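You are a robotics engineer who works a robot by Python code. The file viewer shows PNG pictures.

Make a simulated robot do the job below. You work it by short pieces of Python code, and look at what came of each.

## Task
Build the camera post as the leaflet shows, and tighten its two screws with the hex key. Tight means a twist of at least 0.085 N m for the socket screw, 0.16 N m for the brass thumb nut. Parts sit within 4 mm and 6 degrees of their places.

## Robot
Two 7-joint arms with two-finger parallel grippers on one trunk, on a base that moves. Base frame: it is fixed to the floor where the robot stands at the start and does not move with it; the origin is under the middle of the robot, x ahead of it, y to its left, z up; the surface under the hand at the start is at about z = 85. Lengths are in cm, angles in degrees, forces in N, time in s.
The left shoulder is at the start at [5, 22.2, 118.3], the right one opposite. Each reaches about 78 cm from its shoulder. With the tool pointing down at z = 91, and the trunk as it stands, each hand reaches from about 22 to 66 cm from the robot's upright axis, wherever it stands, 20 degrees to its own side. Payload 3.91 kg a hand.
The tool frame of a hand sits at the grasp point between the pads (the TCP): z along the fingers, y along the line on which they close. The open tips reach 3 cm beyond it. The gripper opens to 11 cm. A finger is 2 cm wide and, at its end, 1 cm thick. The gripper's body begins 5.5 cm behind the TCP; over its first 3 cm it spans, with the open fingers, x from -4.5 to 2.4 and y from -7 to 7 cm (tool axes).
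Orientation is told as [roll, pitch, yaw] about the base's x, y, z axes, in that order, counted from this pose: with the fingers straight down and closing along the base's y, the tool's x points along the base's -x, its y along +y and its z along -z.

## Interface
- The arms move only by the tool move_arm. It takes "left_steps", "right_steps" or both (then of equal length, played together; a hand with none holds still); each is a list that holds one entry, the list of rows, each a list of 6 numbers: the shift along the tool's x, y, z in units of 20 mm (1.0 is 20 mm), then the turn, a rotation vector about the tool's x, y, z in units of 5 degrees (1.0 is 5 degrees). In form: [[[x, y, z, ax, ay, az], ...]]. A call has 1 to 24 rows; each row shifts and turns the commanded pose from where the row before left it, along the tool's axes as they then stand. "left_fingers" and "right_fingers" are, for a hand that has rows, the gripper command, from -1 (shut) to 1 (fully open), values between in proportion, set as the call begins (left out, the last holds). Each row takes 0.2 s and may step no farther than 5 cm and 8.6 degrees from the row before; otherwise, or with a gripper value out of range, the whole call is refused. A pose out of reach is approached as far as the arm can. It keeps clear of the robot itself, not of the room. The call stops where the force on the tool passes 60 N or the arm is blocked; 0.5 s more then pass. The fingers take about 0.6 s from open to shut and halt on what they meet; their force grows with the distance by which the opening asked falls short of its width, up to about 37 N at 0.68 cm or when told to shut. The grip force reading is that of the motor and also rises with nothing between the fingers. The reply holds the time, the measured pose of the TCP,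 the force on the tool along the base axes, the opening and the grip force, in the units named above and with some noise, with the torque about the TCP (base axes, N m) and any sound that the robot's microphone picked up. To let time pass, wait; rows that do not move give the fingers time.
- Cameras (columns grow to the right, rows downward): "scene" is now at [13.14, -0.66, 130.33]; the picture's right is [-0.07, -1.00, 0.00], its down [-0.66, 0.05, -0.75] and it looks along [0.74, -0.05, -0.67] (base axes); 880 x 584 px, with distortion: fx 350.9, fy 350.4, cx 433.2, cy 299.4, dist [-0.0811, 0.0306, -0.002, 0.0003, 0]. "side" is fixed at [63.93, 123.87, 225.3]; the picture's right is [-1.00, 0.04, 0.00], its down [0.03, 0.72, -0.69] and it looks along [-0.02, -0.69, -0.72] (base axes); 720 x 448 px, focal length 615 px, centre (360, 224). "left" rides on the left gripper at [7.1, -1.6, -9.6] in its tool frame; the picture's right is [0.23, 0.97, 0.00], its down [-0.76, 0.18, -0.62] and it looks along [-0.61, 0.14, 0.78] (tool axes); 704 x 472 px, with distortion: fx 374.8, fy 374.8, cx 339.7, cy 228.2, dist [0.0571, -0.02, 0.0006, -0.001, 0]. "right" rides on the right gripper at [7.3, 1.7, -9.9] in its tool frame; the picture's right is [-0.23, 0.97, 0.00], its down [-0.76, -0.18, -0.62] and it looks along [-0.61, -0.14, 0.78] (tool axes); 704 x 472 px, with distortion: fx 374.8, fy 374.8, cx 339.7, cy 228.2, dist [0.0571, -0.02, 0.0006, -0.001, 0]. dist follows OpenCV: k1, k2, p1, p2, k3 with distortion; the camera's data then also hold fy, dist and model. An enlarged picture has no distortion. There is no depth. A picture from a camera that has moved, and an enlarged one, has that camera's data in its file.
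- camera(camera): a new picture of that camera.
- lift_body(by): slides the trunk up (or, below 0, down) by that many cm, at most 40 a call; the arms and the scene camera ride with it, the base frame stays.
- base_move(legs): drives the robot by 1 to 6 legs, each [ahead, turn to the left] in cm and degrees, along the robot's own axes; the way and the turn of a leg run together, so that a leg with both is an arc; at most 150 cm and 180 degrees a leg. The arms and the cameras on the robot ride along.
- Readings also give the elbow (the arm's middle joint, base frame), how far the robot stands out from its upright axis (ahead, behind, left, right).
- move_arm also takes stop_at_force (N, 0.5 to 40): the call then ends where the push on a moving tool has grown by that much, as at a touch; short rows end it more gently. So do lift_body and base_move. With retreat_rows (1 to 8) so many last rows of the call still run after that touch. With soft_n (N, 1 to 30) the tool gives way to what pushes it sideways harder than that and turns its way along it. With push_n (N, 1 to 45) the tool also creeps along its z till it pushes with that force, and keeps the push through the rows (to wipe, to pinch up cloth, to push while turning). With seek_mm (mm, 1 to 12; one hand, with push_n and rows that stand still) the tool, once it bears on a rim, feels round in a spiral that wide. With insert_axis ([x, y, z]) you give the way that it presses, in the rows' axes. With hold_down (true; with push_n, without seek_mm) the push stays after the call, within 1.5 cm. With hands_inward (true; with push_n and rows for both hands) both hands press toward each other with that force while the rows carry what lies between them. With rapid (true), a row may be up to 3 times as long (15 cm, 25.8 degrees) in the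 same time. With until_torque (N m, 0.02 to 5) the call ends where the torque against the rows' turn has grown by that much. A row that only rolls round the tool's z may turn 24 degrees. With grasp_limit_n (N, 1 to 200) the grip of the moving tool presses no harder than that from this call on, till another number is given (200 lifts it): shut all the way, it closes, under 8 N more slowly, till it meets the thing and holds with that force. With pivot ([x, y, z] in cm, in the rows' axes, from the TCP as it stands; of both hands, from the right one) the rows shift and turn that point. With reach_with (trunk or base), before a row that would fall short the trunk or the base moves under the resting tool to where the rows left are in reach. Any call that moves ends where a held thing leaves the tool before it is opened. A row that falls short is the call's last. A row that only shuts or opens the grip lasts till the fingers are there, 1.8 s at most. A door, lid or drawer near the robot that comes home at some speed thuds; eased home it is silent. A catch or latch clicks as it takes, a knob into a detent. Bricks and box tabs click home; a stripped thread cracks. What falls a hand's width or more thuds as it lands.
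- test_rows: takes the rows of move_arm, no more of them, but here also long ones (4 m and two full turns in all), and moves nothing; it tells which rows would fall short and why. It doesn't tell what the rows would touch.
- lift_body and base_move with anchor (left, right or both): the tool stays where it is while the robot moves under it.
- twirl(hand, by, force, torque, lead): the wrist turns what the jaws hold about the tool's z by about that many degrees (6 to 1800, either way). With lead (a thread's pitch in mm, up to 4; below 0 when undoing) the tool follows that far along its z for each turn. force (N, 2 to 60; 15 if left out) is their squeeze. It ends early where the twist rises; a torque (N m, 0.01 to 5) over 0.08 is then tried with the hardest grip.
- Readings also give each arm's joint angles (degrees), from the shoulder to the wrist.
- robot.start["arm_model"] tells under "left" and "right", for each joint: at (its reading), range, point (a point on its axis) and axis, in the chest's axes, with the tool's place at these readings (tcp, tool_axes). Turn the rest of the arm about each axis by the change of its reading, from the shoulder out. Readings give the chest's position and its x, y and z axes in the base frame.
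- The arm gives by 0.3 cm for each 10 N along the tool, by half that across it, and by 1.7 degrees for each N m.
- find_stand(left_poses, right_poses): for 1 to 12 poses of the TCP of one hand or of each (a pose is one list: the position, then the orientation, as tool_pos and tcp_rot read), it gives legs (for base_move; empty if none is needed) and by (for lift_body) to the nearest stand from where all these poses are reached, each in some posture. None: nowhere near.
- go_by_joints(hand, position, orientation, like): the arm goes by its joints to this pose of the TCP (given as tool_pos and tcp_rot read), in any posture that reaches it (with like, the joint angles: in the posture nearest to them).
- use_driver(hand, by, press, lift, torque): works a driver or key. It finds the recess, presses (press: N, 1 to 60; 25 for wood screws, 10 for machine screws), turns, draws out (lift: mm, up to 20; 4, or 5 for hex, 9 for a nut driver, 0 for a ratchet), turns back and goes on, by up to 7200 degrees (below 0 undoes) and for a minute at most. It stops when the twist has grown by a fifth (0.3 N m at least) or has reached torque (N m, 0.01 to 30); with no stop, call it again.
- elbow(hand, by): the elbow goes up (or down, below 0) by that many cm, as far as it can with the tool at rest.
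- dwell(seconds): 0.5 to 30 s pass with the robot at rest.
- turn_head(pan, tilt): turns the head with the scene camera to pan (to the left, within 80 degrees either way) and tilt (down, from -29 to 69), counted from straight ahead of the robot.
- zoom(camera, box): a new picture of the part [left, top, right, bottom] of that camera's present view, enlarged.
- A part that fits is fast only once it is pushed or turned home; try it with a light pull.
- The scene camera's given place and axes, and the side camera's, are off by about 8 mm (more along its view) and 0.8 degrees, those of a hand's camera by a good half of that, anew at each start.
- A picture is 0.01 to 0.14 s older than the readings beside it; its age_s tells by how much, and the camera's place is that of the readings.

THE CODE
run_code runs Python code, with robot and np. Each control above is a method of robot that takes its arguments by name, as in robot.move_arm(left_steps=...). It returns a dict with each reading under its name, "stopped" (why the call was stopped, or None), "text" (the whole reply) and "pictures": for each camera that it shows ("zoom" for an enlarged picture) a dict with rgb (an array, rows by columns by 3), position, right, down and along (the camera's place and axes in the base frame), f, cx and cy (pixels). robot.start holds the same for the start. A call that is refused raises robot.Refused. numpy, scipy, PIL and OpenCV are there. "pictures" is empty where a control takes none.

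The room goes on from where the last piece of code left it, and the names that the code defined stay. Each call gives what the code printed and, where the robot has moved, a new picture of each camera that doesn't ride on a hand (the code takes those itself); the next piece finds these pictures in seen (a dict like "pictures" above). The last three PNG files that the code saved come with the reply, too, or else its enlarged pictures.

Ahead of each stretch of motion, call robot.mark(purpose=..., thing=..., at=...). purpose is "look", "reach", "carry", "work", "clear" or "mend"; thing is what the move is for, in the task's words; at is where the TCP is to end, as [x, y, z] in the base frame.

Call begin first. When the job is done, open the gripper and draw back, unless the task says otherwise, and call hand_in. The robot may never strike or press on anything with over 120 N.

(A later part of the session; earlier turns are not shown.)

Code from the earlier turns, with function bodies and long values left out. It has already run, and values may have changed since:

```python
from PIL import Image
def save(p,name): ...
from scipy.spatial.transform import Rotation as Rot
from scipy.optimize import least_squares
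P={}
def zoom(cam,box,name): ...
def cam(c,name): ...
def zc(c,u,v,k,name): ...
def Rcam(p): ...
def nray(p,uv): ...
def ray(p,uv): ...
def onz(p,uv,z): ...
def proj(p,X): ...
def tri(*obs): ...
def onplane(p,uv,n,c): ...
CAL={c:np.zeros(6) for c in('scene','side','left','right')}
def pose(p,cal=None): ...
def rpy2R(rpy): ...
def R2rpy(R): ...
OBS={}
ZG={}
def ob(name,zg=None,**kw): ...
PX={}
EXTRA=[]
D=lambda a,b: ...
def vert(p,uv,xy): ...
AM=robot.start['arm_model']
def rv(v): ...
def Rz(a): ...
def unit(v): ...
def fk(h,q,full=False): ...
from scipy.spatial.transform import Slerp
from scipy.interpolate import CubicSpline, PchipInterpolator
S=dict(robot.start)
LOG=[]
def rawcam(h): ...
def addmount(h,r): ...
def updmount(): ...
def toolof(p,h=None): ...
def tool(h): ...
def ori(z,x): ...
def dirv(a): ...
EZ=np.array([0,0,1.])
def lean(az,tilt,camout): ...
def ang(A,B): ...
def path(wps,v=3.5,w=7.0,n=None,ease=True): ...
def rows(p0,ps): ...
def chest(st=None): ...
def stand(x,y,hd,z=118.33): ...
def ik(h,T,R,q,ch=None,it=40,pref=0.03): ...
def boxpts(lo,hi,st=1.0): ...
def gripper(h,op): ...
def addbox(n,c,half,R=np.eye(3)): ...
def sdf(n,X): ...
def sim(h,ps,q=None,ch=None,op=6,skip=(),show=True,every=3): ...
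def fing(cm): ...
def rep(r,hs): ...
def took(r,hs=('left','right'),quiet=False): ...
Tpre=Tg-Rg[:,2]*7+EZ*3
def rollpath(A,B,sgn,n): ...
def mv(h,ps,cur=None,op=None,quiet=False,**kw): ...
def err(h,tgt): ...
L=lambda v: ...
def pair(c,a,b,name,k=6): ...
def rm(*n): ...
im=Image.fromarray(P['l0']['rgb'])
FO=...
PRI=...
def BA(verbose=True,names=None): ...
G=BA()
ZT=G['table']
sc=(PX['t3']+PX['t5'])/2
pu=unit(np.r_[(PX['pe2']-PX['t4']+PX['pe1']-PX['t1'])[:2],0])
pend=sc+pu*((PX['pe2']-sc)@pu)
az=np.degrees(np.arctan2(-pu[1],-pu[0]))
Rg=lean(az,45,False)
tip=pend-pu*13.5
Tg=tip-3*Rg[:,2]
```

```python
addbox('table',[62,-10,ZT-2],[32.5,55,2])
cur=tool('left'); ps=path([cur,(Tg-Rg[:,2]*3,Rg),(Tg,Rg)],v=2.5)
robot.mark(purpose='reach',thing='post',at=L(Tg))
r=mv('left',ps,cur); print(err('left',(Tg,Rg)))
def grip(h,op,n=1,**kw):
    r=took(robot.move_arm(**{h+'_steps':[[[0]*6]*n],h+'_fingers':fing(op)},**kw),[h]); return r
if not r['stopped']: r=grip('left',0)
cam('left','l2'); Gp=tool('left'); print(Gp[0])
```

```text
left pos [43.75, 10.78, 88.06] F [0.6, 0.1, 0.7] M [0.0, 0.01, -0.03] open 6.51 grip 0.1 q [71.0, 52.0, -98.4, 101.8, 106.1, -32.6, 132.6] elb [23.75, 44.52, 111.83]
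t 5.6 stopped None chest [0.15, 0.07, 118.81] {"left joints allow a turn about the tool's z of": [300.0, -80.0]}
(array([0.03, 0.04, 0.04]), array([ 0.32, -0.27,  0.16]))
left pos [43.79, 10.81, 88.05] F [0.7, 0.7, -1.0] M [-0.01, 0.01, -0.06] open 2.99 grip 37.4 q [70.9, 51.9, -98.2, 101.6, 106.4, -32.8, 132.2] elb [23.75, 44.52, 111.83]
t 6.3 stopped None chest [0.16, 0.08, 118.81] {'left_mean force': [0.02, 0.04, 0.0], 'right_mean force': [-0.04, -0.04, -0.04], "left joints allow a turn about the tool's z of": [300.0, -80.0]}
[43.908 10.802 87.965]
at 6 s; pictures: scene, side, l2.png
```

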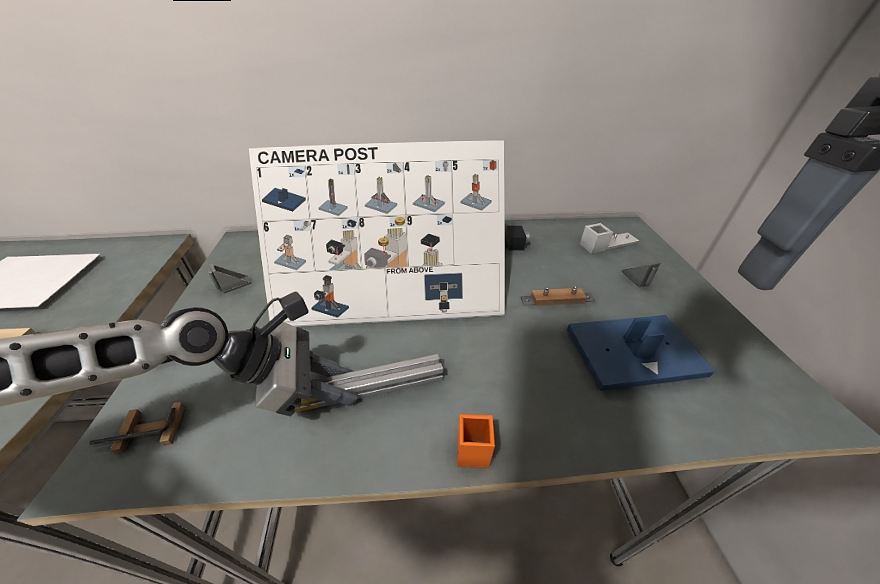

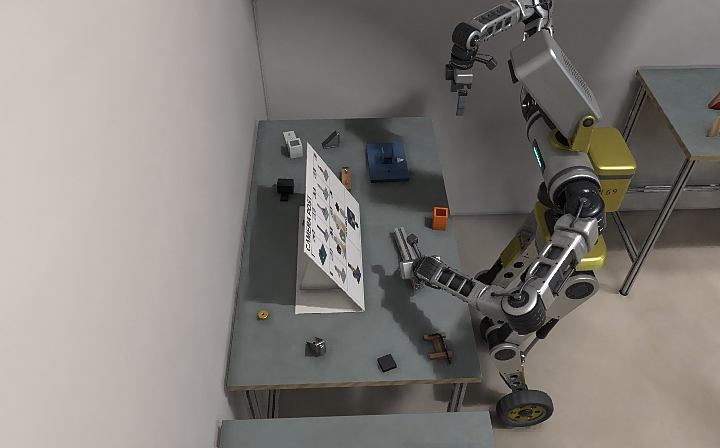

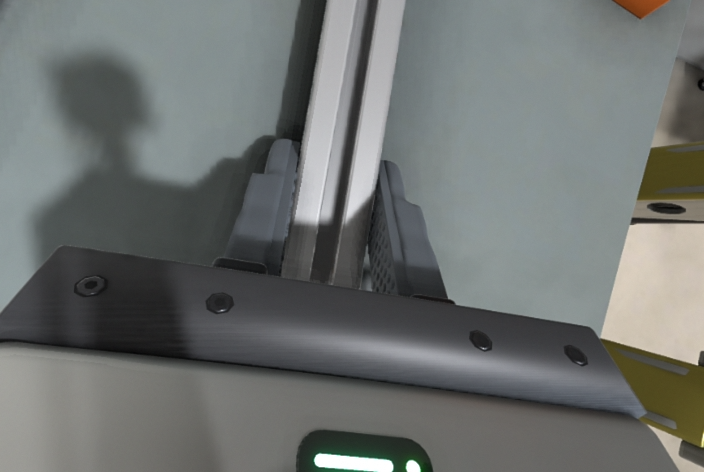

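```python
HELD={}
# post frame: origin centre of the plain end, z along the post toward the yellow end
def held_from(G,o,R): return (G[1].T@(o-G[0]),G[1].T@R)
pe=pend.copy(); pe[2]=G['ptop']-1.5
o,Rh=held_from(Gp,pe,ori(-pu,EZ)); print(o,Rh)
o[1]=0; zz=Rh[:,2].copy(); zz[1]=0; Rh=ori(zz,Rh[:,0]*[1,0,1]); postH=(o,Rh)
HELD['left']=boxpts([-1.5,-1.5,0],[1.5,1.5,22])@Rh.T+o
_g0=gripper
def gripper(h,op):
    d=_g0(h,op)
    if HELD.get(h) is not None: d['held']=HELD[h]
    return d
def tool_for(H,o,R):
    Rt=R@H[1].T; return o-Rt@H[0],Rt
def obj_at(H,G): return G[0]+G[1]@H[0],G[1]@H[1]
C=(PX['bhL']+PX['bhR'])/2; ey=unit((PX['bhL']-PX['bhR'])*[1,1,0]); YAW=np.degrees(np.arctan2(-ey[0],ey[1])); ex=np.cross(ey,EZ); print(C,YAW,np.degrees(np.arctan2(*(PX['bBL']-PX['bFL']+PX['bBR']-PX['bFR'])[1::-1])),np.degrees(np.arctan2(*(PX['bFL']-PX['bFR']+PX['bBL']-PX['bBR'])[1::-1]))-90)
addbox('plate',[C[0],C[1],ZT+.7],[6.5,9.5,.78],Rz(YAW)); addbox('upr',[C[0],C[1],ZT+4],[2.2,1.5,2.6],Rz(YAW))
Rpost=ori(EZ,-ey); Tl,Rl=tool_for(postH,np.r_[C[:2],93.5],Rpost); print(Tl,Rl)
DX=np.array([21.,0,0])
def sstep(t): return t*t*(3-2*t)
N=28; A=Gp; B=(Tl-DX,Rl); d=Rot.from_matrix(B[1]@(A[1]@Rz(180)).T).as_rotvec()
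fp=PchipInterpolator([0,2,5,14,N],[A[0],A[0]+[0,0,3],A[0]+[-.5,-1,11],A[0]*.62+B[0]*.38+[1,0,11],B[0]])
w=np.r_[0,0,.5,np.ones(N-5),.7,.35]; w=np.cumsum(w)/w.sum()
psL=[(fp(i+1),rv(d*w[i])@A[1]@Rz(180*w[i])) for i in range(N)]
print(max(ang(a[1],b[1]) for a,b in zip(psL,psL[1:])),max(np.linalg.norm(a[0]-b[0]) for a,b in zip(psL,psL[1:])))
q=sim('left',psL,op=3,every=4)
gRb=(PX['gR_uL']+PX['gR_uR'])/2; gRd=unit((PX['gR_tL']-PX['gR_bL'])*[1,1,0]); azR=np.degrees(np.arctan2(gRd[1],gRd[0])); print(gRb,azR)
RgR=lean(azR,15,True); TgR=np.r_[(gRb+gRd*2.9)[:2],ZT+.9]-3*RgR[:,2]
curR=tool('right'); preR=(TgR+[-1.5,0,11]-DX,RgR)
psR=path([curR,(np.array([38,-45,112.]),Rz(-85)@curR[1]),preR],n=N); print(len(psR))
q=sim('right',psR,op=5.5,every=4)
print(robot.test_rows(left_steps=[rows(A,psL[1::2])],right_steps=[rows(curR,psR[1::2])])['text'])
```

```text
[ 9.886  0.091 12.298] [[ 0.704 -0.003 -0.71 ]
 [-0.005 -1.    -0.001]
 [-0.71   0.004 -0.704]]
[ 47.969 -37.516  86.252] 1.9439838194814505 1.7654002049139104 1.9391176457441759
[ 48.029 -39.293 109.178] [[ 0.024 -0.999 -0.024]
 [-0.703 -0.034  0.71 ]
 [-0.71   0.    -0.704]]
5.47568230564217 3.1354828494825635
0 [43.9 10.8 89.3] [ 72.  53. -98. 103. 106. -33. 134.] elb [ 24.  45. 113.] err 0.00
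4 [43.4  9.8 99. ] [  88.   57. -100.  121.   78.  -35.  167.] elb [ 23.  46. 118.] err 0.00
8 [ 41.7   3.7 103.9] [ 44.  25. -47. 131.  34. -94. 168.] elb [ 25.  34. 100.] err 0.00
11 [ 39.8  -3.6 106.2] [  56.    4.  -62.  123.   18. -115.  172.] elb [ 30.  22. 103.] err 0.60
12 [ 39.1  -6.  106.7] [  60.   -3.  -66.  117.   16. -115.  172.] elb [ 31.  19. 105.] err 4.00
13 [ 38.5  -8.2 107. ] [  63.   -9.  -70.  111.   16. -115.  172.] elb [ 31.  16. 106.] err 6.83
14 [ 37.8 -10.3 107.3] [  67.  -15.  -72.  103.   18. -115.  172.] elb [ 31.  13. 108.] err 8.99
15 [ 37.2 -12.5 107.6] [  71.  -21.  -75.   95.   23. -115.  172.] elb [ 31.  10. 111.] err 10.32
16 [ 36.4 -14.6 107.8] [  78.  -23.  -78.   85.   31. -115.  172.] elb [ 31.   9. 114.] err 8.05
17 [ 35.7 -16.8 108. ] [  85.  -23.  -82.   75.   43. -115.  172.] elb [ 32.   9. 117.] err 9.19
18 [ 34.9 -18.9 108.2] [  93.  -23.  -86.   66.   56. -115.  172.] elb [ 32.   9. 121.] err 12.79
19 [ 34.2 -21.1 108.4] [ 101.  -23.  -91.   58.   70. -115.  172.] elb [ 31.   9. 124.] err 18.49
20 [ 33.4 -23.3 108.6] [ 106.  -23.  -96.   50.   81. -115.  172.] elb [ 31.   9. 126.] err 25.14
21 [ 32.5 -25.5 108.7] [ 109.  -23.  -99.   42.   90. -115.  172.] elb [ 30.   9. 127.] err 31.79
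22 [ 31.7 -27.8 108.9] [ 110.  -23. -103.   35.   97. -115.  172.] elb [ 30.   9. 128.] err 38.31
23 [ 30.8 -30.1 109. ] [ 110.  -23. -106.   28.  102. -115.  172.] elb [ 30.   9. 127.] err 44.58
24 [ 29.9 -32.3 109.1] [ 109.  -23. -108.   21.  106. -115.  172.] elb [ 31.   9. 127.] err 50.44
25 [ 29.  -34.6 109.1] [ 106.  -23. -106.   16.  106. -115.  168.] elb [ 31.   9. 126.] err 53.69
26 [ 28.  -37.  109.2] [ 108.  -23. -107.   27.  112. -115.  172.] elb [ 31.   9. 126.] err 49.68
27 [ 27.  -39.3 109.2] [ 104.  -23. -107.   10.  111. -115.  168.] elb [ 31.   9. 125.] err 61.26
close: {('fing', 'table'): (1.64, 0), ('held', 'table'): (1.2, 0)}
[ 64.901 -48.828  90.254] 11.155732208235762
28
0 [ 29.  -29.3 119.2] [   6.  127.   20.  123.  -46.   89. -140.] elb [  5. -46. 137.] err 0.00
4 [ 32.  -35.9 117.4] [   7.  124.    8.  115.  -53.   88. -126.] elb [  5. -47. 136.] err 0.00
8 [ 34.8 -41.2 115.1] [   2.  125.    1.  106.  -56.   84. -112.] elb [  6. -47. 136.] err 0.00
12 [ 37.5 -44.6 112.6] [ -6. 126.  -0.  98. -55.  79. -94.] elb [  9. -46. 136.] err 0.00
16 [ 40.  -46.2 109.6] [-19. 130.   2.  91. -54.  75. -72.] elb [ 13. -45. 136.] err 0.00
20 [ 42.5 -47.3 106. ] [-33. 133.   7.  82. -52.  74. -50.] elb [ 18. -44. 135.] err 0.00
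24 [ 44.8 -48.  101.9] [-49. 135.  13.  70. -49.  76. -28.] elb [ 23. -43. 132.] err 0.00
27 [ 46.  -48.1  99.6] [-57. 137.  17.  63. -47.  78. -18.] elb [ 25. -42. 129.] err 0.00
close: {}
left hand would fall short: row 7, 8, 9, 10, 11, 12, 13, 14 (row 7: joint 6, 7 at its end (1 is at the shoulder); short by 5.0 cm and 11.0 degrees; no clear posture reaches the last pose from here; with reach_with the robot looks for a place from which the rows are in reach)
at 6 s; pictures: scene, side
```

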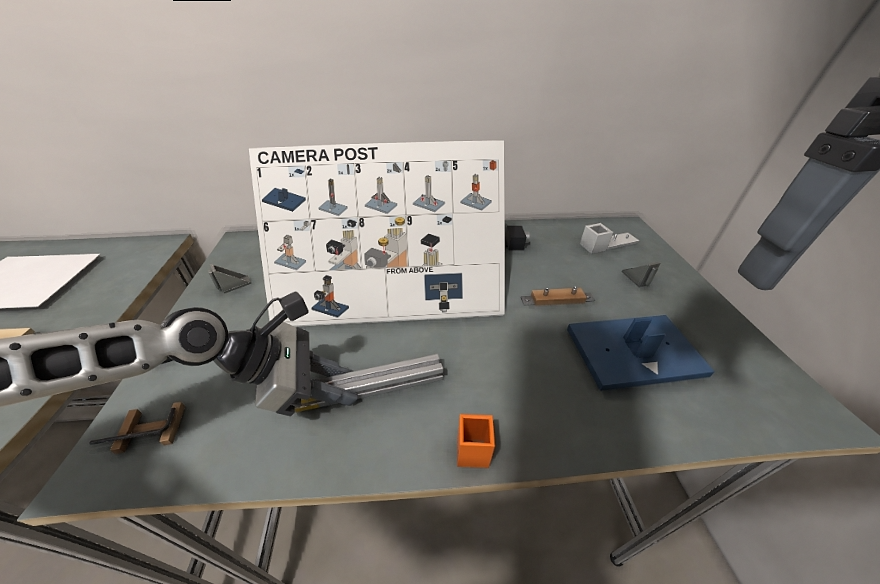

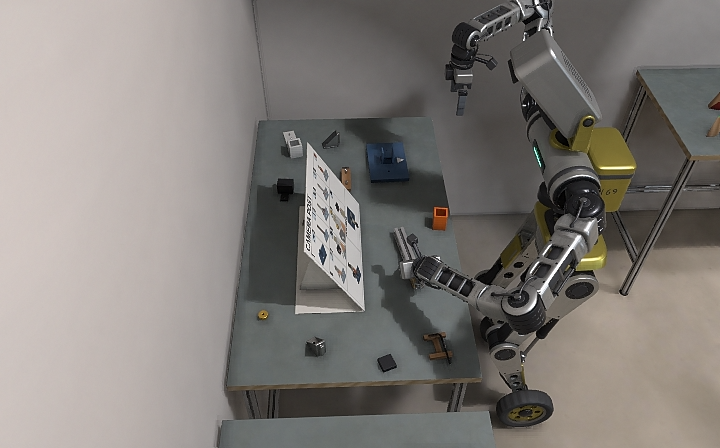

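```python
Rpost=ori(EZ,ey); Tl,Rl=tool_for(postH,np.r_[C[:2],93.5],Rpost); print(Tl,Rl)
N=28; A=Gp; B=(Tl-DX,Rl); d=Rot.from_matrix(B[1]@(A[1]@Rz(180)).T).as_rotvec()
fp=PchipInterpolator([0,2,5,14,N],[A[0],A[0]+[0,0,3],A[0]+[-.5,-1,10],A[0]*.62+B[0]*.38+[1,0,10],B[0]])
psL=[(fp(i+1),rv(d*w[i])@A[1]@Rz(180*w[i])) for i in range(N)]
print(max(ang(a[1],b[1]) for a,b in zip(psL,psL[1:])),max(np.linalg.norm(a[0]-b[0]) for a,b in zip(psL,psL[1:])))
q=sim('left',psL,op=3,every=4)
print(robot.test_rows(left_steps=[rows(A,psL[1::2])],right_steps=[rows(curR,psR[1::2])])['text'])
```

```text
[ 47.909 -35.74  109.178] [[-0.024  0.999  0.024]
 [ 0.703  0.034 -0.71 ]
 [-0.71   0.    -0.704]]
7.591674764746363 2.69173872593579
0 [43.9 10.8 89.3] [ 72.  53. -98. 103. 106. -33. 134.] elb [ 24.  45. 113.] err 0.00
4 [43.4  9.8 98. ] [ 81.  55. -94. 111. 106. -42. 126.] elb [ 24.  46. 116.] err 0.00
8 [ 41.7   4.1 102.7] [ 86.  48. -91. 115. 100. -45. 112.] elb [ 27.  43. 117.] err 0.00
12 [ 39.1  -4.8 105.6] [ 91.  33. -90. 114.  91. -45. 101.] elb [ 31.  37. 119.] err 0.00
16 [ 36.4 -12.8 107.1] [ 94.  18. -90. 110.  86. -45.  85.] elb [ 34.  29. 121.] err 0.00
20 [ 33.3 -20.9 108.3] [ 97.   2. -91. 101.  83. -44.  63.] elb [ 35.  21. 122.] err 0.00
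24 [ 29.8 -29.3 109. ] [ 99. -15. -91.  87.  85. -44.  36.] elb [ 33.  13. 123.] err 0.00
26 [ 27.9 -33.6 109.2] [ 99. -23. -90.  78.  85. -45.  22.] elb [ 31.   9. 123.] err 0.87
27 [ 26.9 -35.7 109.2] [100. -23. -90.  74.  86. -44.  19.] elb [ 31.   9. 123.] err 6.77
close: {('fing', 'table'): (1.7, 0), ('held', 'table'): (1.26, 0)}
left hand would fall short: row 14 (row 14: joint 2 at its end (1 is at the shoulder); short by 2.3 cm and 4.0 degrees; no clear posture reaches the last pose from here; with reach_with the robot looks for a place from which the rows are in reach)
at 6 s; pictures: scene, side
```

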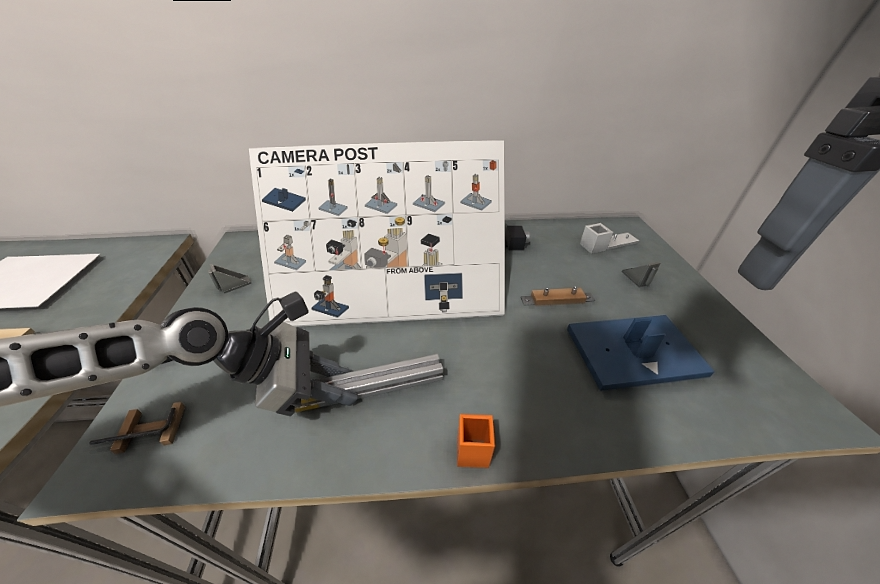

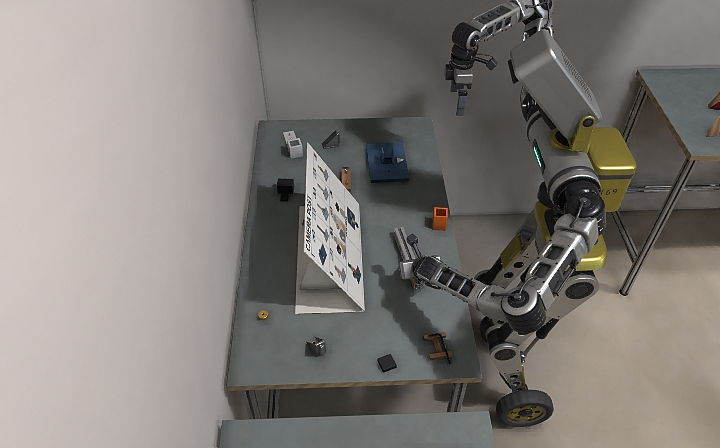

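```python
def drive(st,legs):
    x,y,h=st
    for a,t in legs:
        h0=np.radians(h); tr=np.radians(t)
        c=a if abs(tr)<1e-6 else a*np.sin(tr/2)/(tr/2)
        x+=c*np.cos(h0+tr/2); y+=c*np.sin(h0+tr/2); h+=t
    return np.array([x,y,h])
def ride(p,s0,s1):
    Rr=Rz(s1[2]-s0[2]); return (np.r_[s1[:2],0]+Rr@(p[0]-np.r_[s0[:2],0]),Rr@p[1])
st0=np.array([0.1,0.05,0]); legsP=[[12,0],[5,-25]]; stP=drive(st0,legsP); stQ=drive(stP,[[3.5,27]]); print(stP,stQ)
B=ride((Tl,Rl),stP,st0); print(B[0])
N=26; w=np.r_[0,0,.5,np.ones(N-5),.7,.35]; w=np.cumsum(w)/w.sum(); d=Rot.from_matrix(B[1]@(A[1]@Rz(180)).T).as_rotvec()
fp=PchipInterpolator([0,2,5,13,N],[A[0],A[0]+[0,0,3],A[0]+[0,-1,10],A[0]*.62+B[0]*.38+[1,0,9],B[0]])
psL=[(fp(i+1),rv(d*w[i])@A[1]@Rz(180*w[i])) for i in range(N)]
print(max(ang(a[1],b[1]) for a,b in zip(psL,psL[1:])),max(np.linalg.norm(a[0]-b[0]) for a,b in zip(psL,psL[1:])))
q=sim('left',psL,op=3,every=5)
q=sim('left',path([(Tl,Rl),(Tl-EZ*8,Rl)]),q,stand(*stP,118.8),op=3,skip=['upr','plate','table'])
preR=ride((TgR+[-1.5,0,11],RgR),stQ,st0)
psR=path([curR,(np.array([38,-44,112.]),Rz(-86)@curR[1]),preR],n=N); print(len(psR))
q=sim('right',psR,op=5.5,every=9)
print(robot.test_rows(left_steps=[rows(A,psL[1::2])],right_steps=[rows(curR,psR[1::2])])['text'])
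```

```text
[ 16.943  -1.024 -25.   ] [20.341 -1.715  2.   ]
[ 42.836 -18.327 109.178]
7.491724161416082 2.690969054258523
0 [43.9 10.8 89.3] [ 72.  53. -98. 103. 106. -33. 134.] elb [ 24.  45. 113.] err 0.00
5 [43.9  9.1 99.3] [ 83.  54. -93. 112. 102. -41. 124.] elb [ 24.  45. 116.] err 0.00
10 [ 44.4   2.6 103.9] [ 89.  44. -92. 112.  93. -43. 106.] elb [ 28.  41. 118.] err 0.00
15 [ 44.4  -4.3 106.5] [ 94.  31. -92. 109.  84. -44.  84.] elb [ 32.  36. 120.] err 0.00
20 [ 43.9 -11.1 108.4] [ 99.  18. -94. 103.  79. -45.  60.] elb [ 34.  30. 123.] err 0.00
25 [ 42.8 -18.3 109.2] [103.   4. -96.  94.  76. -45.  38.] elb [ 34.  22. 125.] err 0.00
close: {('fing', 'table'): (1.7, 0), ('held', 'table'): (1.26, 0)}
0 [ 47.9 -35.7 107.6] [101.   4. -98.  95.  74. -44.  39.] elb [ 57.   5. 124.] err 0.00
3 [ 47.9 -35.7 101.2] [  95.    3. -103.   94.   63.  -39.   45.] elb [ 58.   4. 121.] err 0.00
close: {}
26
0 [ 29.1 -29.3 119.2] [   6.  127.   20.  123.  -46.   89. -139.] elb [  5. -46. 137.] err 0.00
9 [ 36.1 -41.9 114. ] [  -2.  126.    1.  104.  -55.   81. -102.] elb [  8. -46. 136.] err 0.00
18 [ 41.8 -46.8 106.4] [-30. 133.   5.  85. -52.  74. -50.] elb [ 17. -44. 135.] err 0.00
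25 [ 45.1 -48.   99.6] [-55. 136.  15.  66. -46.  77. -15.] elb [ 24. -42. 130.] err 0.00
close: {}
every row is in reach
at 6 s; pictures: scene, side
```

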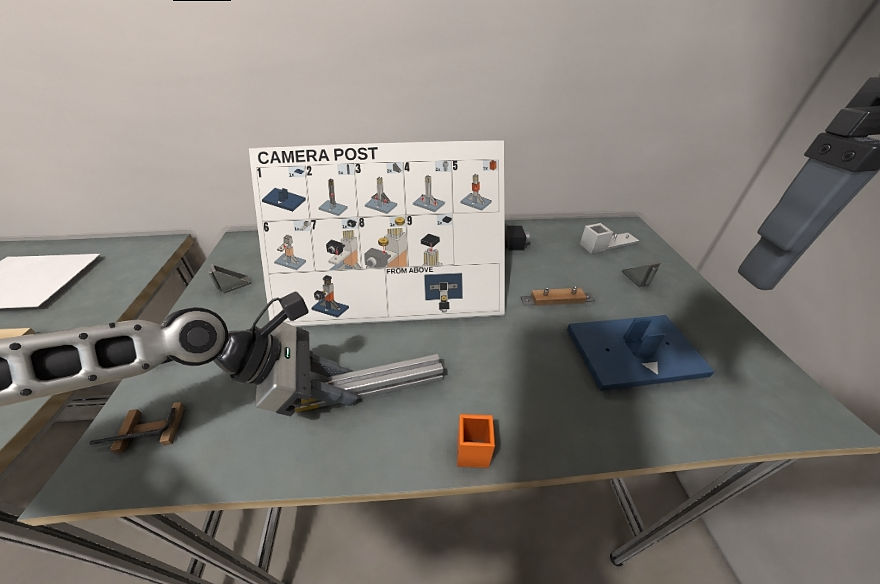

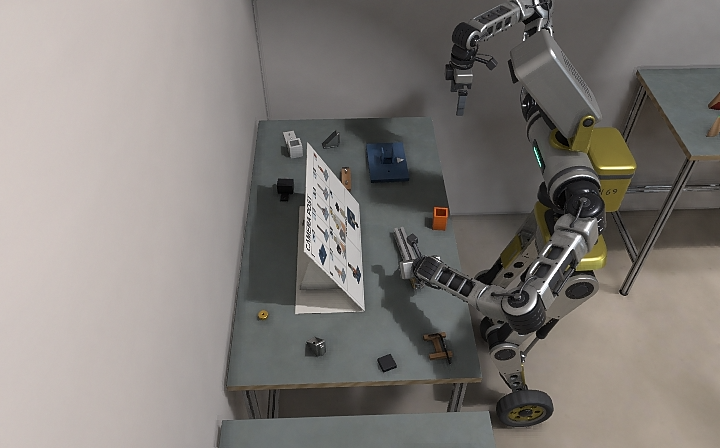

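```python
legsP=[[12,0],[5,-18]]; stP=drive(st0,legsP); stQ=drive(stP,[[3.5,20]]); print(stP,stQ)
B=ride((Tl,Rl),stP,st0); print(B[0])
N=24; w=np.r_[0,.4,np.ones(N-4),.9,.5]; w=np.cumsum(w)/w.sum(); d=Rot.from_matrix(B[1]@(A[1]@Rz(180)).T).as_rotvec()
fp=PchipInterpolator([0,2,5,12,N],[A[0],A[0]+[0,0,3.5],A[0]+[0,-1,10.5],A[0]*.62+B[0]*.38+[1,0,9],B[0]])
psL=[(fp(i+1),rv(d*w[i])@A[1]@Rz(180*w[i])) for i in range(N)]
mx=max(ang(a[1],b[1]) for a,b in zip(psL,psL[1:])); print(mx)
q=sim('left',psL,op=3,show=False)
q=sim('left',path([(Tl,Rl),(Tl-EZ*8,Rl)]),q,stand(*stP,118.8),op=3,skip=['upr','plate','table'])
preR=ride((TgR+[-1.5,0,11],RgR),stQ,st0)
psR=path([curR,(np.array([38,-44,112.]),Rz(-86)@curR[1]),preR],n=N); print(len(psR))
def mv2(psL,psR,opL=None,opR=None,**kw):
    n=max(len(psL),len(psR)); psL=psL+[psL[-1]]*(n-len(psL)); psR=psR+[psR[-1]]*(n-len(psR))
    a=rows(tool('left'),psL); b=rows(tool('right'),psR); nch=int(np.ceil(n/24)); sz=int(np.ceil(n/nch))
    for i in range(0,n,sz):
        k={}
        if i==0 and opL is not None: k['left_fingers']=fing(opL)
        if i==0 and opR is not None: k['right_fingers']=fing(opR)
        r=took(robot.move_arm(left_steps=[a[i:i+sz]],right_steps=[b[i:i+sz]],**k,**kw),quiet=True)
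        if r['stopped']: break
    rep(r,['left','right']); addmount('left',r); addmount('right',r); return r
if mx<8.55 and len(psR)==24:
    robot.mark(purpose='carry',thing='post',at=L(B[0]))
    r=mv2(psL,psR,opR=5.2); print(err('left',B),err('right',preR))
    cam('right','r2'); cam('scene','s2')
```

```text
[ 17.018  -0.729 -18.   ] [20.467 -1.214  2.   ]
[ 40.298 -23.702 109.178]
7.964870587476595
close: {('fing', 'table'): (1.99, 0), ('held', 'table'): (1.55, 0)}
0 [ 47.9 -35.7 107.6] [100.  -5. -96.  87.  78. -43.  31.] elb [ 55.   6. 124.] err 0.00
3 [ 47.9 -35.7 101.2] [  93.   -6. -101.   86.   69.  -38.   36.] elb [ 55.   5. 120.] err 0.00
close: {}
24
left pos [43.86, 9.5, 99.48] F [1.4, -0.1, -0.7] M [-0.02, -0.01, -0.02] open 0.01 grip 28.6 q [82.2, 54.9, -91.6, 111.1, 104.3, -43.1, 116.6] elb [23.65, 45.16, 115.85]
right pos [33.03, -36.89, 116.81] F [0.3, 0.3, -0.1] M [-0.03, 0.02, 0.02] open 5.21 grip 0.1 q [4.1, 127.5, 5.6, 112.0, -51.5, 85.2, -120.8] elb [5.75, -45.41, 137.29]
t 8.1 stopped stopped in row 7 (left hand): the held thing left the tool; the commanded pose is now the measured one chest [0.01, 0.14, 118.81] {"left joints allow a turn about the tool's z of": [290.0, -90.0], "right joints allow a turn about the tool's z of": [300.0, -60.0], 'stopped in row 7 (left hand)': 'the held thing left the tool; the commanded pose is now the measured one'}
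(array([ 3.64, 33.24, -9.78]), array([-28.74,  98.26,  99.01])) (array([-12.04,  11.39,  17.31]), array([ 18.56,  -4.28, 131.58]))
at 8 s; pictures: scene, side, r2.png, s2.png
```

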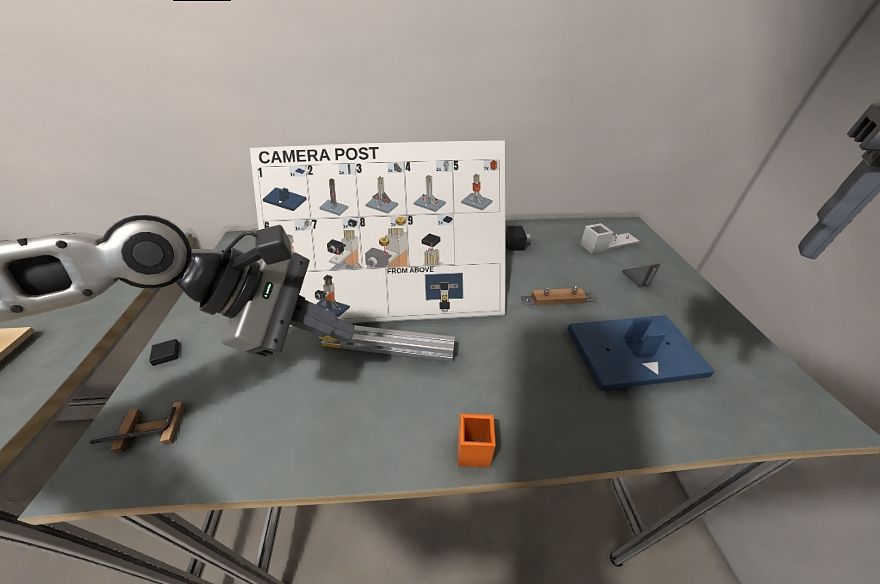

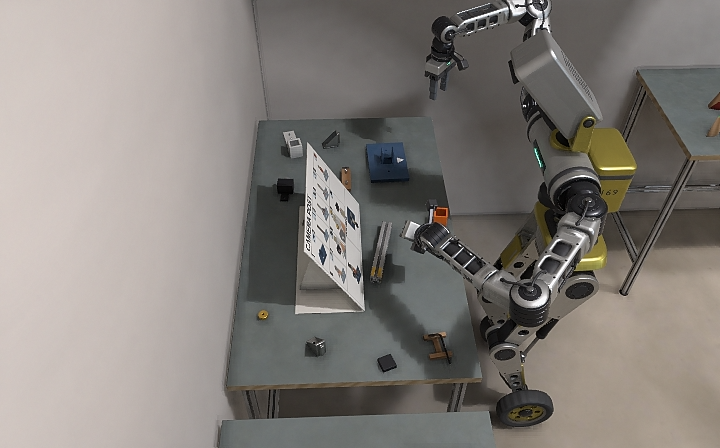

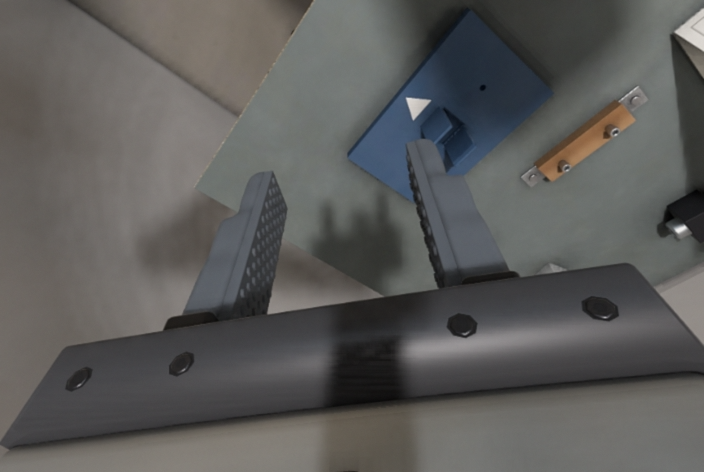

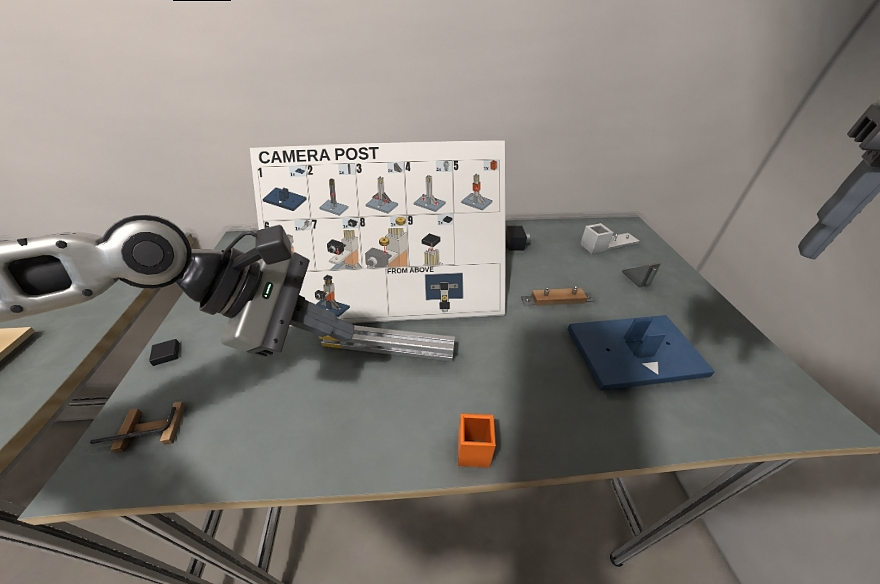

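```python
print(LOG[-1]['text'])
zc('scene',388,340,4.5,'s2_post'); zc('side',385,252,5,'d2_post'); cam('left','l3')
```

```text
time: 8.1
left_tool_pos: [43.86, 9.5, 99.48]
left_tcp_rot: [-28.3, 36.6, 60.5]
left_wrist_force: [1.4, -0.1, -0.7]
left_ft_torque: [-0.02, -0.01, -0.02]
left_opening: 0.01
left_grasp_force: 28.6
left_joint angles: [82.2, 54.9, -91.6, 111.1, 104.3, -43.1, 116.6]
left_elbow: [23.65, 45.16, 115.85]
right_tool_pos: [33.03, -36.89, 116.81]
right_tcp_rot: [-0.3, 0.2, -38.5]
right_wrist_force: [0.3, 0.3, -0.1]
right_ft_torque: [-0.03, 0.02, 0.02]
right_opening: 5.21
right_grasp_force: 0.1
right_joint angles: [4.1, 127.5, 5.6, 112.0, -51.5, 85.2, -120.8]
right_elbow: [5.75, -45.41, 137.29]
left joints allow a turn about the tool's z of: [290.0, -90.0]
right joints allow a turn about the tool's z of: [300.0, -60.0]
trunk travel left (down, up): [-42.9, 5.3]
robot x, y, heading: [-0.12, 0.01, 0.0]
stands out: [49.1, 29.3, 51.7, 52.8]
chest position: [0.01, 0.14, 118.81]
chest axes: [[1.0, 0.0001, 0.0003], [-0.0001, 1.0, -0.0009], [-0.0003, 0.0009, 1.0]]
head pan, tilt: [-4.1, 41.7]
stopped in row 7 (left hand): the held thing left the tool; the commanded pose is now the measured one
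at 8 s; pictures: s2_post.png, d2_post.png, l3.png
```

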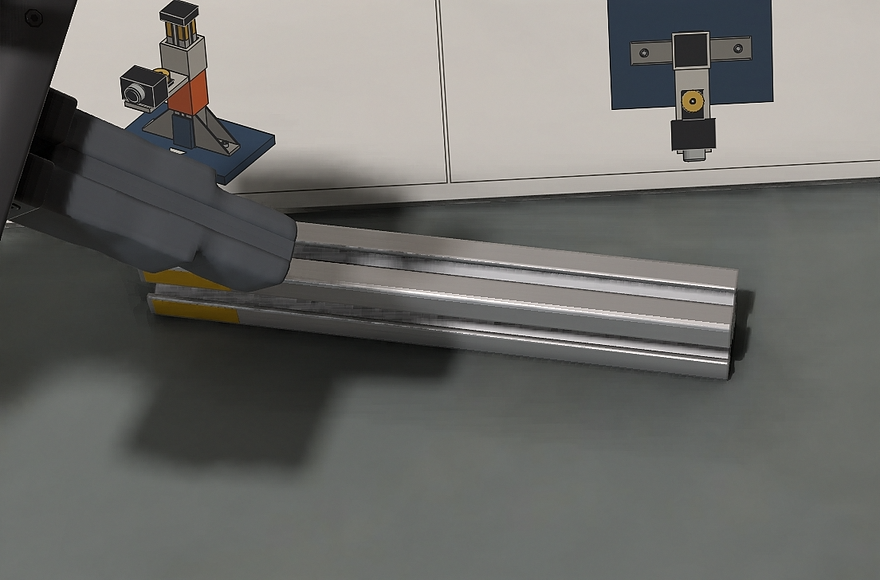

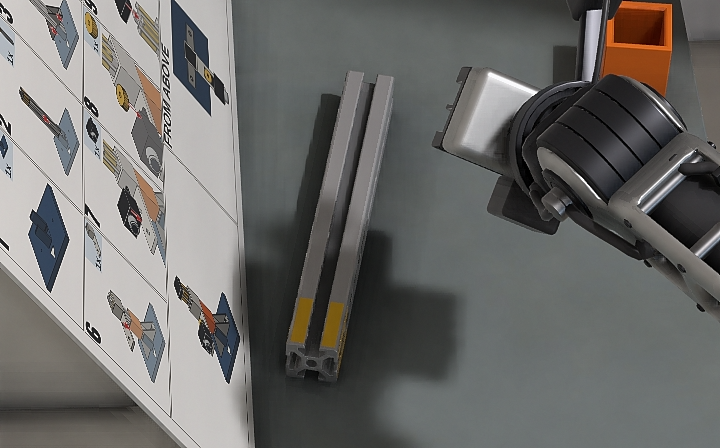

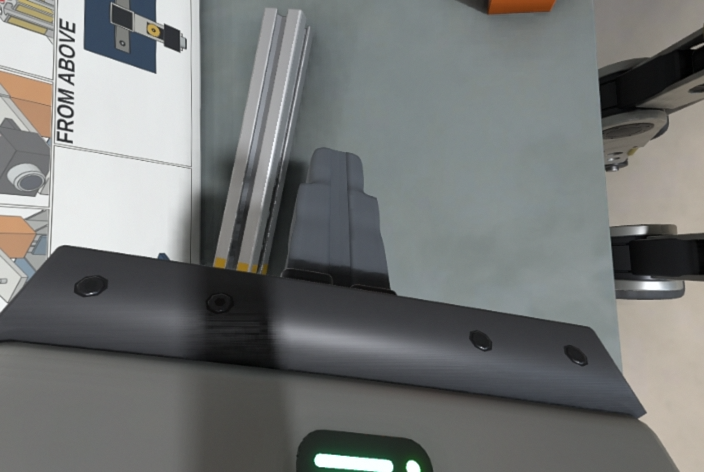

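```python
print(proj(P['s2_post'],[PX['lf3'],PX['lf4'],PX['lf5']]))
zt=G['ptop']
p=P['s2_post']; e1=[onz(p,uv,zt) for uv in[(738,270),(735,287),(734,305),(730,326),(300,222),(300,241),(292,257)]]; print(np.array(e1))
p=P['d2_post']; e2=[onz(p,uv,zt) for uv in[(348,71),(364,73),(378,74),(394,77),(299,298),(313,299),(329,302),(344,304)]]; print(np.array(e2))
zc('left',262,140,1.7,'l3_post'); zc('right',470,105,3,'r2_base'); zc('right',585,135,4.5,'r2_scr')
```

```text
[[772.748 101.392]
 [611.42  109.414]
 [450.137 182.599]]
[[51.494 -7.314 87.687]
 [50.676 -7.1   87.687]
 [49.825 -6.955 87.687]
 [48.863 -6.691 87.687]
 [55.209  8.845 87.687]
 [54.211  8.761 87.687]
 [53.414  8.984 87.687]]
[[51.571 -7.263 87.687]
 [50.596 -7.053 87.687]
 [49.74  -6.934 87.687]
 [48.774 -6.639 87.687]
 [55.562 10.697 87.687]
 [54.76  10.803 87.687]
 [53.852 11.063 87.687]
 [52.999 11.246 87.687]]
at 8 s; pictures: l3_post.png, r2_base.png, r2_scr.png
```

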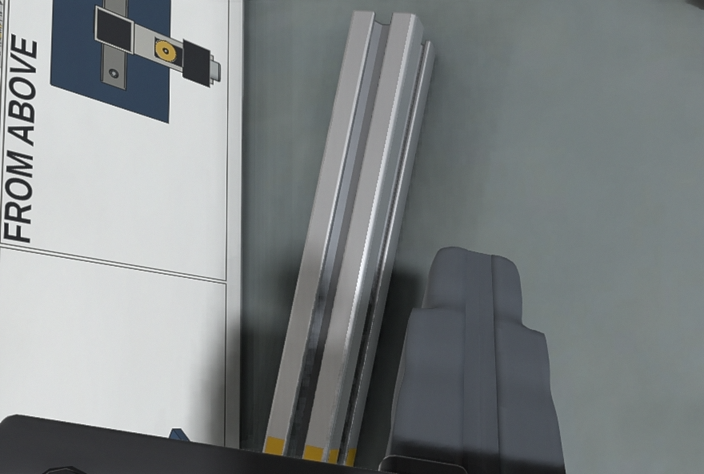

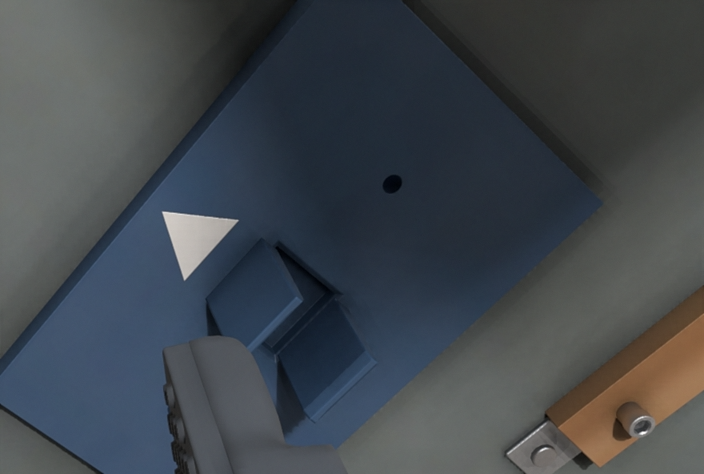

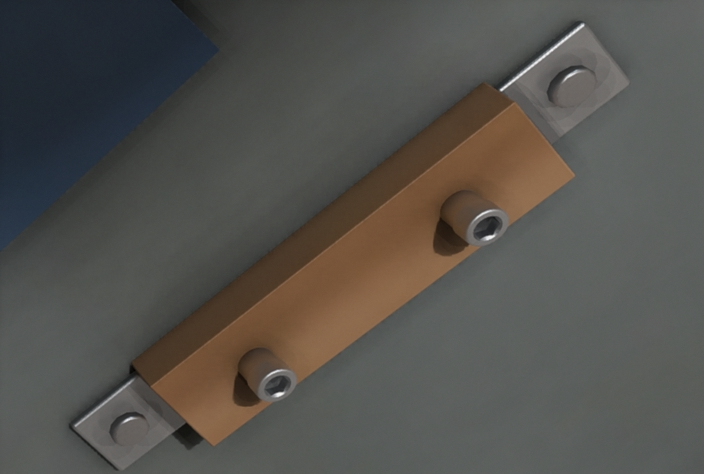

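```python
def addobs(k,d,tol=12):
    for n,uv in d.items():
        if n in PX:
            e=proj(P[k],PX[n])[0]-uv; print(k,n,e.round(1),end='; ')
            if tol and np.linalg.norm(e)>tol: print('SKIPPED',end='; '); continue
        ob(n,**{k:uv})
    print()
addobs('r2_base',dict(btip=(162,211),btL=(239,220),btR=(185,280),bhL=(392.5,184),bBL=(604,204)))
addobs('r2_scr',dict(scrL=(486,227),scrR=(276,385),wFL=(514,102),wBL=(575,175),wBR=(214,447),wFR=(152,386),wFLb=(485,83),bBL=(219,48)))
addobs('l3_post',dict(lf4=(169,122),lf1=(50,87),lf5=(226,279),lf6=(166,50)))
G=BA(); ZT=G['table']; HELD['left']=None
pend=np.array([50.2,-7.02,G['ptop']-1.5]); pv=unit([54.31-50.2,10.93+7.02,0]); azp=np.degrees(np.arctan2(pv[1],pv[0]))
Rg=lean(azp,20,True); tip=pend+pv*10.5; tip[2]=ZT+.55; Tg=tip-3*Rg[:,2]; print(Tg,azp)
stQ=np.array([20.4,0.05,0]); chQ=stand(*stQ,118.8)
addbox('post',pend+pv*11,[11,1.5,1.5],Rz(azp))
curR=tool('right'); pre=ride((Tg+[0,1,11],Rg),stQ,st0); print(pre[0])
psR=path([curR,(np.array([36,-18,108.]),Slerp([0,1],Rot.from_matrix([curR[1],Rg]))(.5).as_matrix()),pre])
q=sim('right',psR,op=5.2,every=4)
q=sim('right',path([(Tg+[0,1,11],Rg),(Tg,Rg)]),q,chQ,op=5.2)
postH=held_from((Tg,Rg),pend,ori(pv,EZ)); print(postH)
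HELD['right']=boxpts([-1.5,-1.5,0],[1.5,1.5,22])@postH[1].T+postH[0]
Tl,Rl=tool_for(postH,np.r_[C[:2],93.],ori(EZ,-ey)); print(Tl,Rl)
sl=Slerp([0,1],Rot.from_matrix([Rg,Rl]))
ps=path([(Tg,Rg),(Tg+[0,0,4],Rg),(Tg+[-1,-8,13],sl(.25).as_matrix()),(Tl+[0,8,2],sl(.8).as_matrix()),(Tl,Rl),(Tl-EZ*7.3,Rl)])
q=sim('right',ps,q,chQ,op=3,skip=['post'])
HELD['right']=None
```

```text
r2_base btip [ 5.7 -4.3]; r2_base btL [ 5.  -3.8]; r2_base btR [ 4.3 -3.4]; r2_base bhL [ 5.1 -4.3]; r2_base bBL [ 3.1 -3.5]; 
r2_scr scrL [ 6.3 -5.1]; r2_scr scrR [ 6.7 -5. ]; r2_scr wFL [ 7.6 -6.1]; r2_scr wBL [ 5.9 -4.1]; r2_scr wBR [ 3.6 -6. ]; r2_scr wFR [ 3.9 -5.5]; r2_scr wFLb [ 5.2 -5.6]; r2_scr bBL [ 5.5 -2. ]; 
l3_post lf4 [1.6 0.5]; l3_post lf1 [ 3.5 -5.2]; l3_post lf5 [ 2.1 -0.2]; l3_post lf6 [ 2.4 -1.5]; 
scene [ 0.407  0.641  0.286 -0.077  0.793  1.369] +- [0.055 0.064 0.048 0.055 0.057 0.061]
side [-0.262  0.139  0.225  0.202  0.01   0.144] +- [0.071 0.082 0.07  0.266 0.235 0.292]
left [-0.449  0.292  0.122  0.127  0.088 -1.272] +- [0.068 0.056 0.058 0.028 0.033 0.054]
right [ 0.041 -0.303 -0.28  -0.048 -0.099 -0.486] +- [0.067 0.076 0.05  0.042 0.039 0.053]
{'ctop': 89.672, 'gtop': 90.256, 'mtop': 88.234, 'plate': 86.241, 'ptop': 87.693, 'rest': 85.843, 'scr': 87.339, 'shelf': 85.449, 'slv': 90.709, 'table': 84.751, 'wood': 86.061}
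rms 0.9005072474620119 [(2.6, 'vBL', 'd_post'), (2.4, 'bFLb', 'r_base'), (2.3, 'bFLb', 'd_base'), (2.3, 'scrL', 's_scr'), (2.2, 'gL_u1', 'd_gusL'), (2.0, 't4', 'l_post'), (2.0, 'bBL', 'r2_scr'), (1.9, 't1', 'd_post')] view err 0.032
[52.773  4.215 88.12 ] 77.10333258920011
[32.473  5.215 99.12 ]
0 [ 33.4 -35.6 116.1] [   2.  129.    7.  114.  -52.   83. -116.] elb [  6. -45. 138.] err 0.00
4 [ 35.7 -23.4 110.3] [-24. 142.  32. 121. -56.  71. -68.] elb [ 16. -40. 140.] err 0.00
8 [ 35.7 -10.9 105.1] [-66. 147.  75. 115. -74.  92. -17.] elb [ 29. -37. 129.] err 3.95
9 [ 35.3  -7.8 103.9] [-66. 147.  74. 113. -74.  90.  -9.] elb [ 29. -37. 129.] err 9.48
10 [ 34.9  -4.6 102.7] [-66. 147.  74. 111. -73.  89.  -1.] elb [ 29. -37. 129.] err 14.88
11 [ 34.2  -1.5 101.5] [-66. 147.  74. 109. -72.  88.   8.] elb [ 29. -37. 129.] err 20.13
12 [ 33.5   1.7 100.3] [-66. 147.  74. 108. -71.  87.  16.] elb [ 29. -37. 129.] err 25.25
13 [32.8  4.1 99.5] [-66. 147.  74. 107. -71.  86.  22.] elb [ 29. -37. 129.] err 29.01
14 [32.5  5.2 99.1] [-66. 147.  74. 106. -70.  86.  24.] elb [ 29. -37. 129.] err 30.74
close: {}
0 [52.8  5.1 97.6] [-66. 147.  73. 107. -71.  84.  25.] elb [ 49. -37. 129.] err 31.35
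1 [52.8  4.8 94.5] [-66. 147.  69. 108. -74.  81.  26.] elb [ 49. -37. 129.] err 32.60
2 [52.8  4.5 91.5] [-66. 147.  66. 108. -77.  77.  27.] elb [ 49. -37. 129.] err 34.14
3 [52.8  4.3 89.2] [-66. 147.  64. 109. -80.  75.  28.] elb [ 49. -37. 129.] err 35.48
4 [52.8  4.2 88.1] [-66. 147.  63. 109. -81.  73.  28.] elb [ 49. -37. 129.] err 36.16
close: {('fing', 'post'): (1.08, 3), ('fing', 'table'): (0.2, 4), ('fing', 'leaf'): (2.49, 4)}
(array([-10.172,   0.   ,   5.754]), array([[-0.342, -0.   ,  0.94 ],
       [-0.   ,  1.   , -0.   ],
       [-0.94 ,  0.   , -0.342]]))
[ 48.034 -39.443 104.526] [[-0.012  0.999 -0.032]
 [ 0.342  0.034  0.939]
 [ 0.94  -0.    -0.342]]
0 [52.8  4.2 89.9] [-66. 147.  65. 109. -79.  75.  28.] elb [ 49. -37. 129.] err 34.82
1 [52.8  4.1 93.2] [-66. 147.  68. 109. -77.  77.  26.] elb [ 49. -37. 129.] err 31.67
2 [52.6  2.4 96.3] [-66. 147.  70. 112. -76.  75.  22.] elb [ 49. -37. 129.] err 25.14
3 [52.2 -0.4 99. ] [-66. 147.  72. 117. -76.  73.  17.] elb [ 49. -37. 129.] err 17.04
4 [ 51.8  -3.4 100.9] [-66. 147.  72. 122. -76.  70.  13.] elb [ 49. -37. 129.] err 8.70
5 [ 51.4  -6.2 102.1] [-66. 147.  70. 127. -76.  65.   8.] elb [ 49. -37. 129.] err 0.58
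6 [ 50.9  -9.3 103.1] [-60. 137.  65. 132. -73.  59.  -1.] elb [ 46. -41. 130.] err 0.00
9 [ 49.1 -19.8 105.5] [-52.  97.  57. 137. -62.  66. -37.] elb [ 30. -52. 121.] err 0.00
12 [ 48.1 -30.3 106.5] [-47.  72.  56. 121. -49.  86. -68.] elb [ 21. -51. 113.] err 0.00
15 [ 48.  -39.4 104.5] [-45.  71.  45.  94. -34. 100. -95.] elb [ 21. -51. 112.] err 0.00
18 [ 48.  -39.4  97.2] [ -42.   74.   27.   89.  -34.   94. -109.] elb [ 22. -51. 112.] err 0.00
close: {('fing', 'table'): (2.02, 0), ('held', 'table'): (0.94, 18), ('held', 'upr'): (-1.0, 17), ('held', 'plate'): (-0.54, 18)}
at 8 s; pictures: none, as the robot has not moved
```

```python
print(robot.test_rows(right_steps=[rows(curR,psR)])['text'])
rng=np.random.default_rng(0)
def postures(h,T,R,ch=None,n=60,top=8,show=True):
    ch=ch or chest(); rg=np.array(AM[h]['range']); out=[]
    for i in range(n):
        q,e=ik(h,T,R,rg[:,0]+(rg[:,1]-rg[:,0])*rng.uniform(.1,.9,7),ch,it=60)
        if e<.05: out.append((np.minimum(q-rg[:,0],rg[:,1]-q).min(),q))
    out.sort(key=lambda a:-a[0]); keep=[]
    for m,q in out:
        if all(np.abs(q-k[1]).max()>20 for k in keep): keep.append((m,q))
    if show:
        for m,q in keep[:top]: print(round(m),q.round(0),'elb',(ch[1]@fk(h,q,True)[2][3]+ch[0]).round(0))
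    return keep
print('pre'); postures('right',Tg+[0,1,11],Rg,chQ); print('grasp'); postures('right',Tg,Rg,chQ); print('insert'); _=postures('right',Tl,Rl,chQ)
```

```text
right hand would fall short: row 9, 10, 11, 12, 13, 14, 15 (row 9: joint 1, 2 at its end (1 is at the shoulder); short by 2.7 cm and 3.0 degrees; another posture of the arm reaches the last pose; with reach_with the robot looks for a place from which the rows are in reach)
pre
12 [ 93.  -6. -96.  90. -81. 103.  18.] elb [ 55. -17. 120.]
5 [ 125.  -18. -126.   90.  -44.   71.    2.] elb [ 49. -11. 134.]
0 [  81.   -6.  -85.   90.   87. -115. -161.] elb [ 54. -17. 114.]
grasp
18 [  80.   -5. -104.   86.  -94.   95.   17.] elb [ 54. -17. 113.]
8 [  77.   -5. -101.   86.   83.  -99. -164.] elb [ 54. -18. 112.]
0 [  60.   -4.  -84.   86. -116.  115.   11.] elb [ 51. -18. 104.]
0 [ 109.  -22. -134.   86.  124.  -63. -172.] elb [ 52. -10. 126.]
0 [ 110.  -23. -136.   86.  -53.   62.    7.] elb [ 51.  -9. 127.]
insert
26 [   7.  109.  -44.   94.   -3.   89. -128.] elb [ 26. -51. 127.]
25 [  39.  103.  -65.   94.  -13.   90. -117.] elb [ 23. -52. 123.]
20 [ 105.  103. -116.   94.  -26.   95. -104.] elb [ 21. -52. 117.]
14 [-52.  73.  48.  94. -32.  99. -97.] elb [ 21. -51. 113.]
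11 [ -36.  136.  -41.   94. -152.  -97.   17.] elb [ 39. -44. 135.]
7 [-25.  62.  38.  94. -42. 108. -85.] elb [ 21. -49. 107.]
7 [  90.  102. -104.   94.  157.  -94.   73.] elb [ 21. -52. 118.]
7 [ 147.   47.  140.   94.   25.   95. -159.] elb [ 37. -45. 134.]
at 8 s; pictures: scene, side
```

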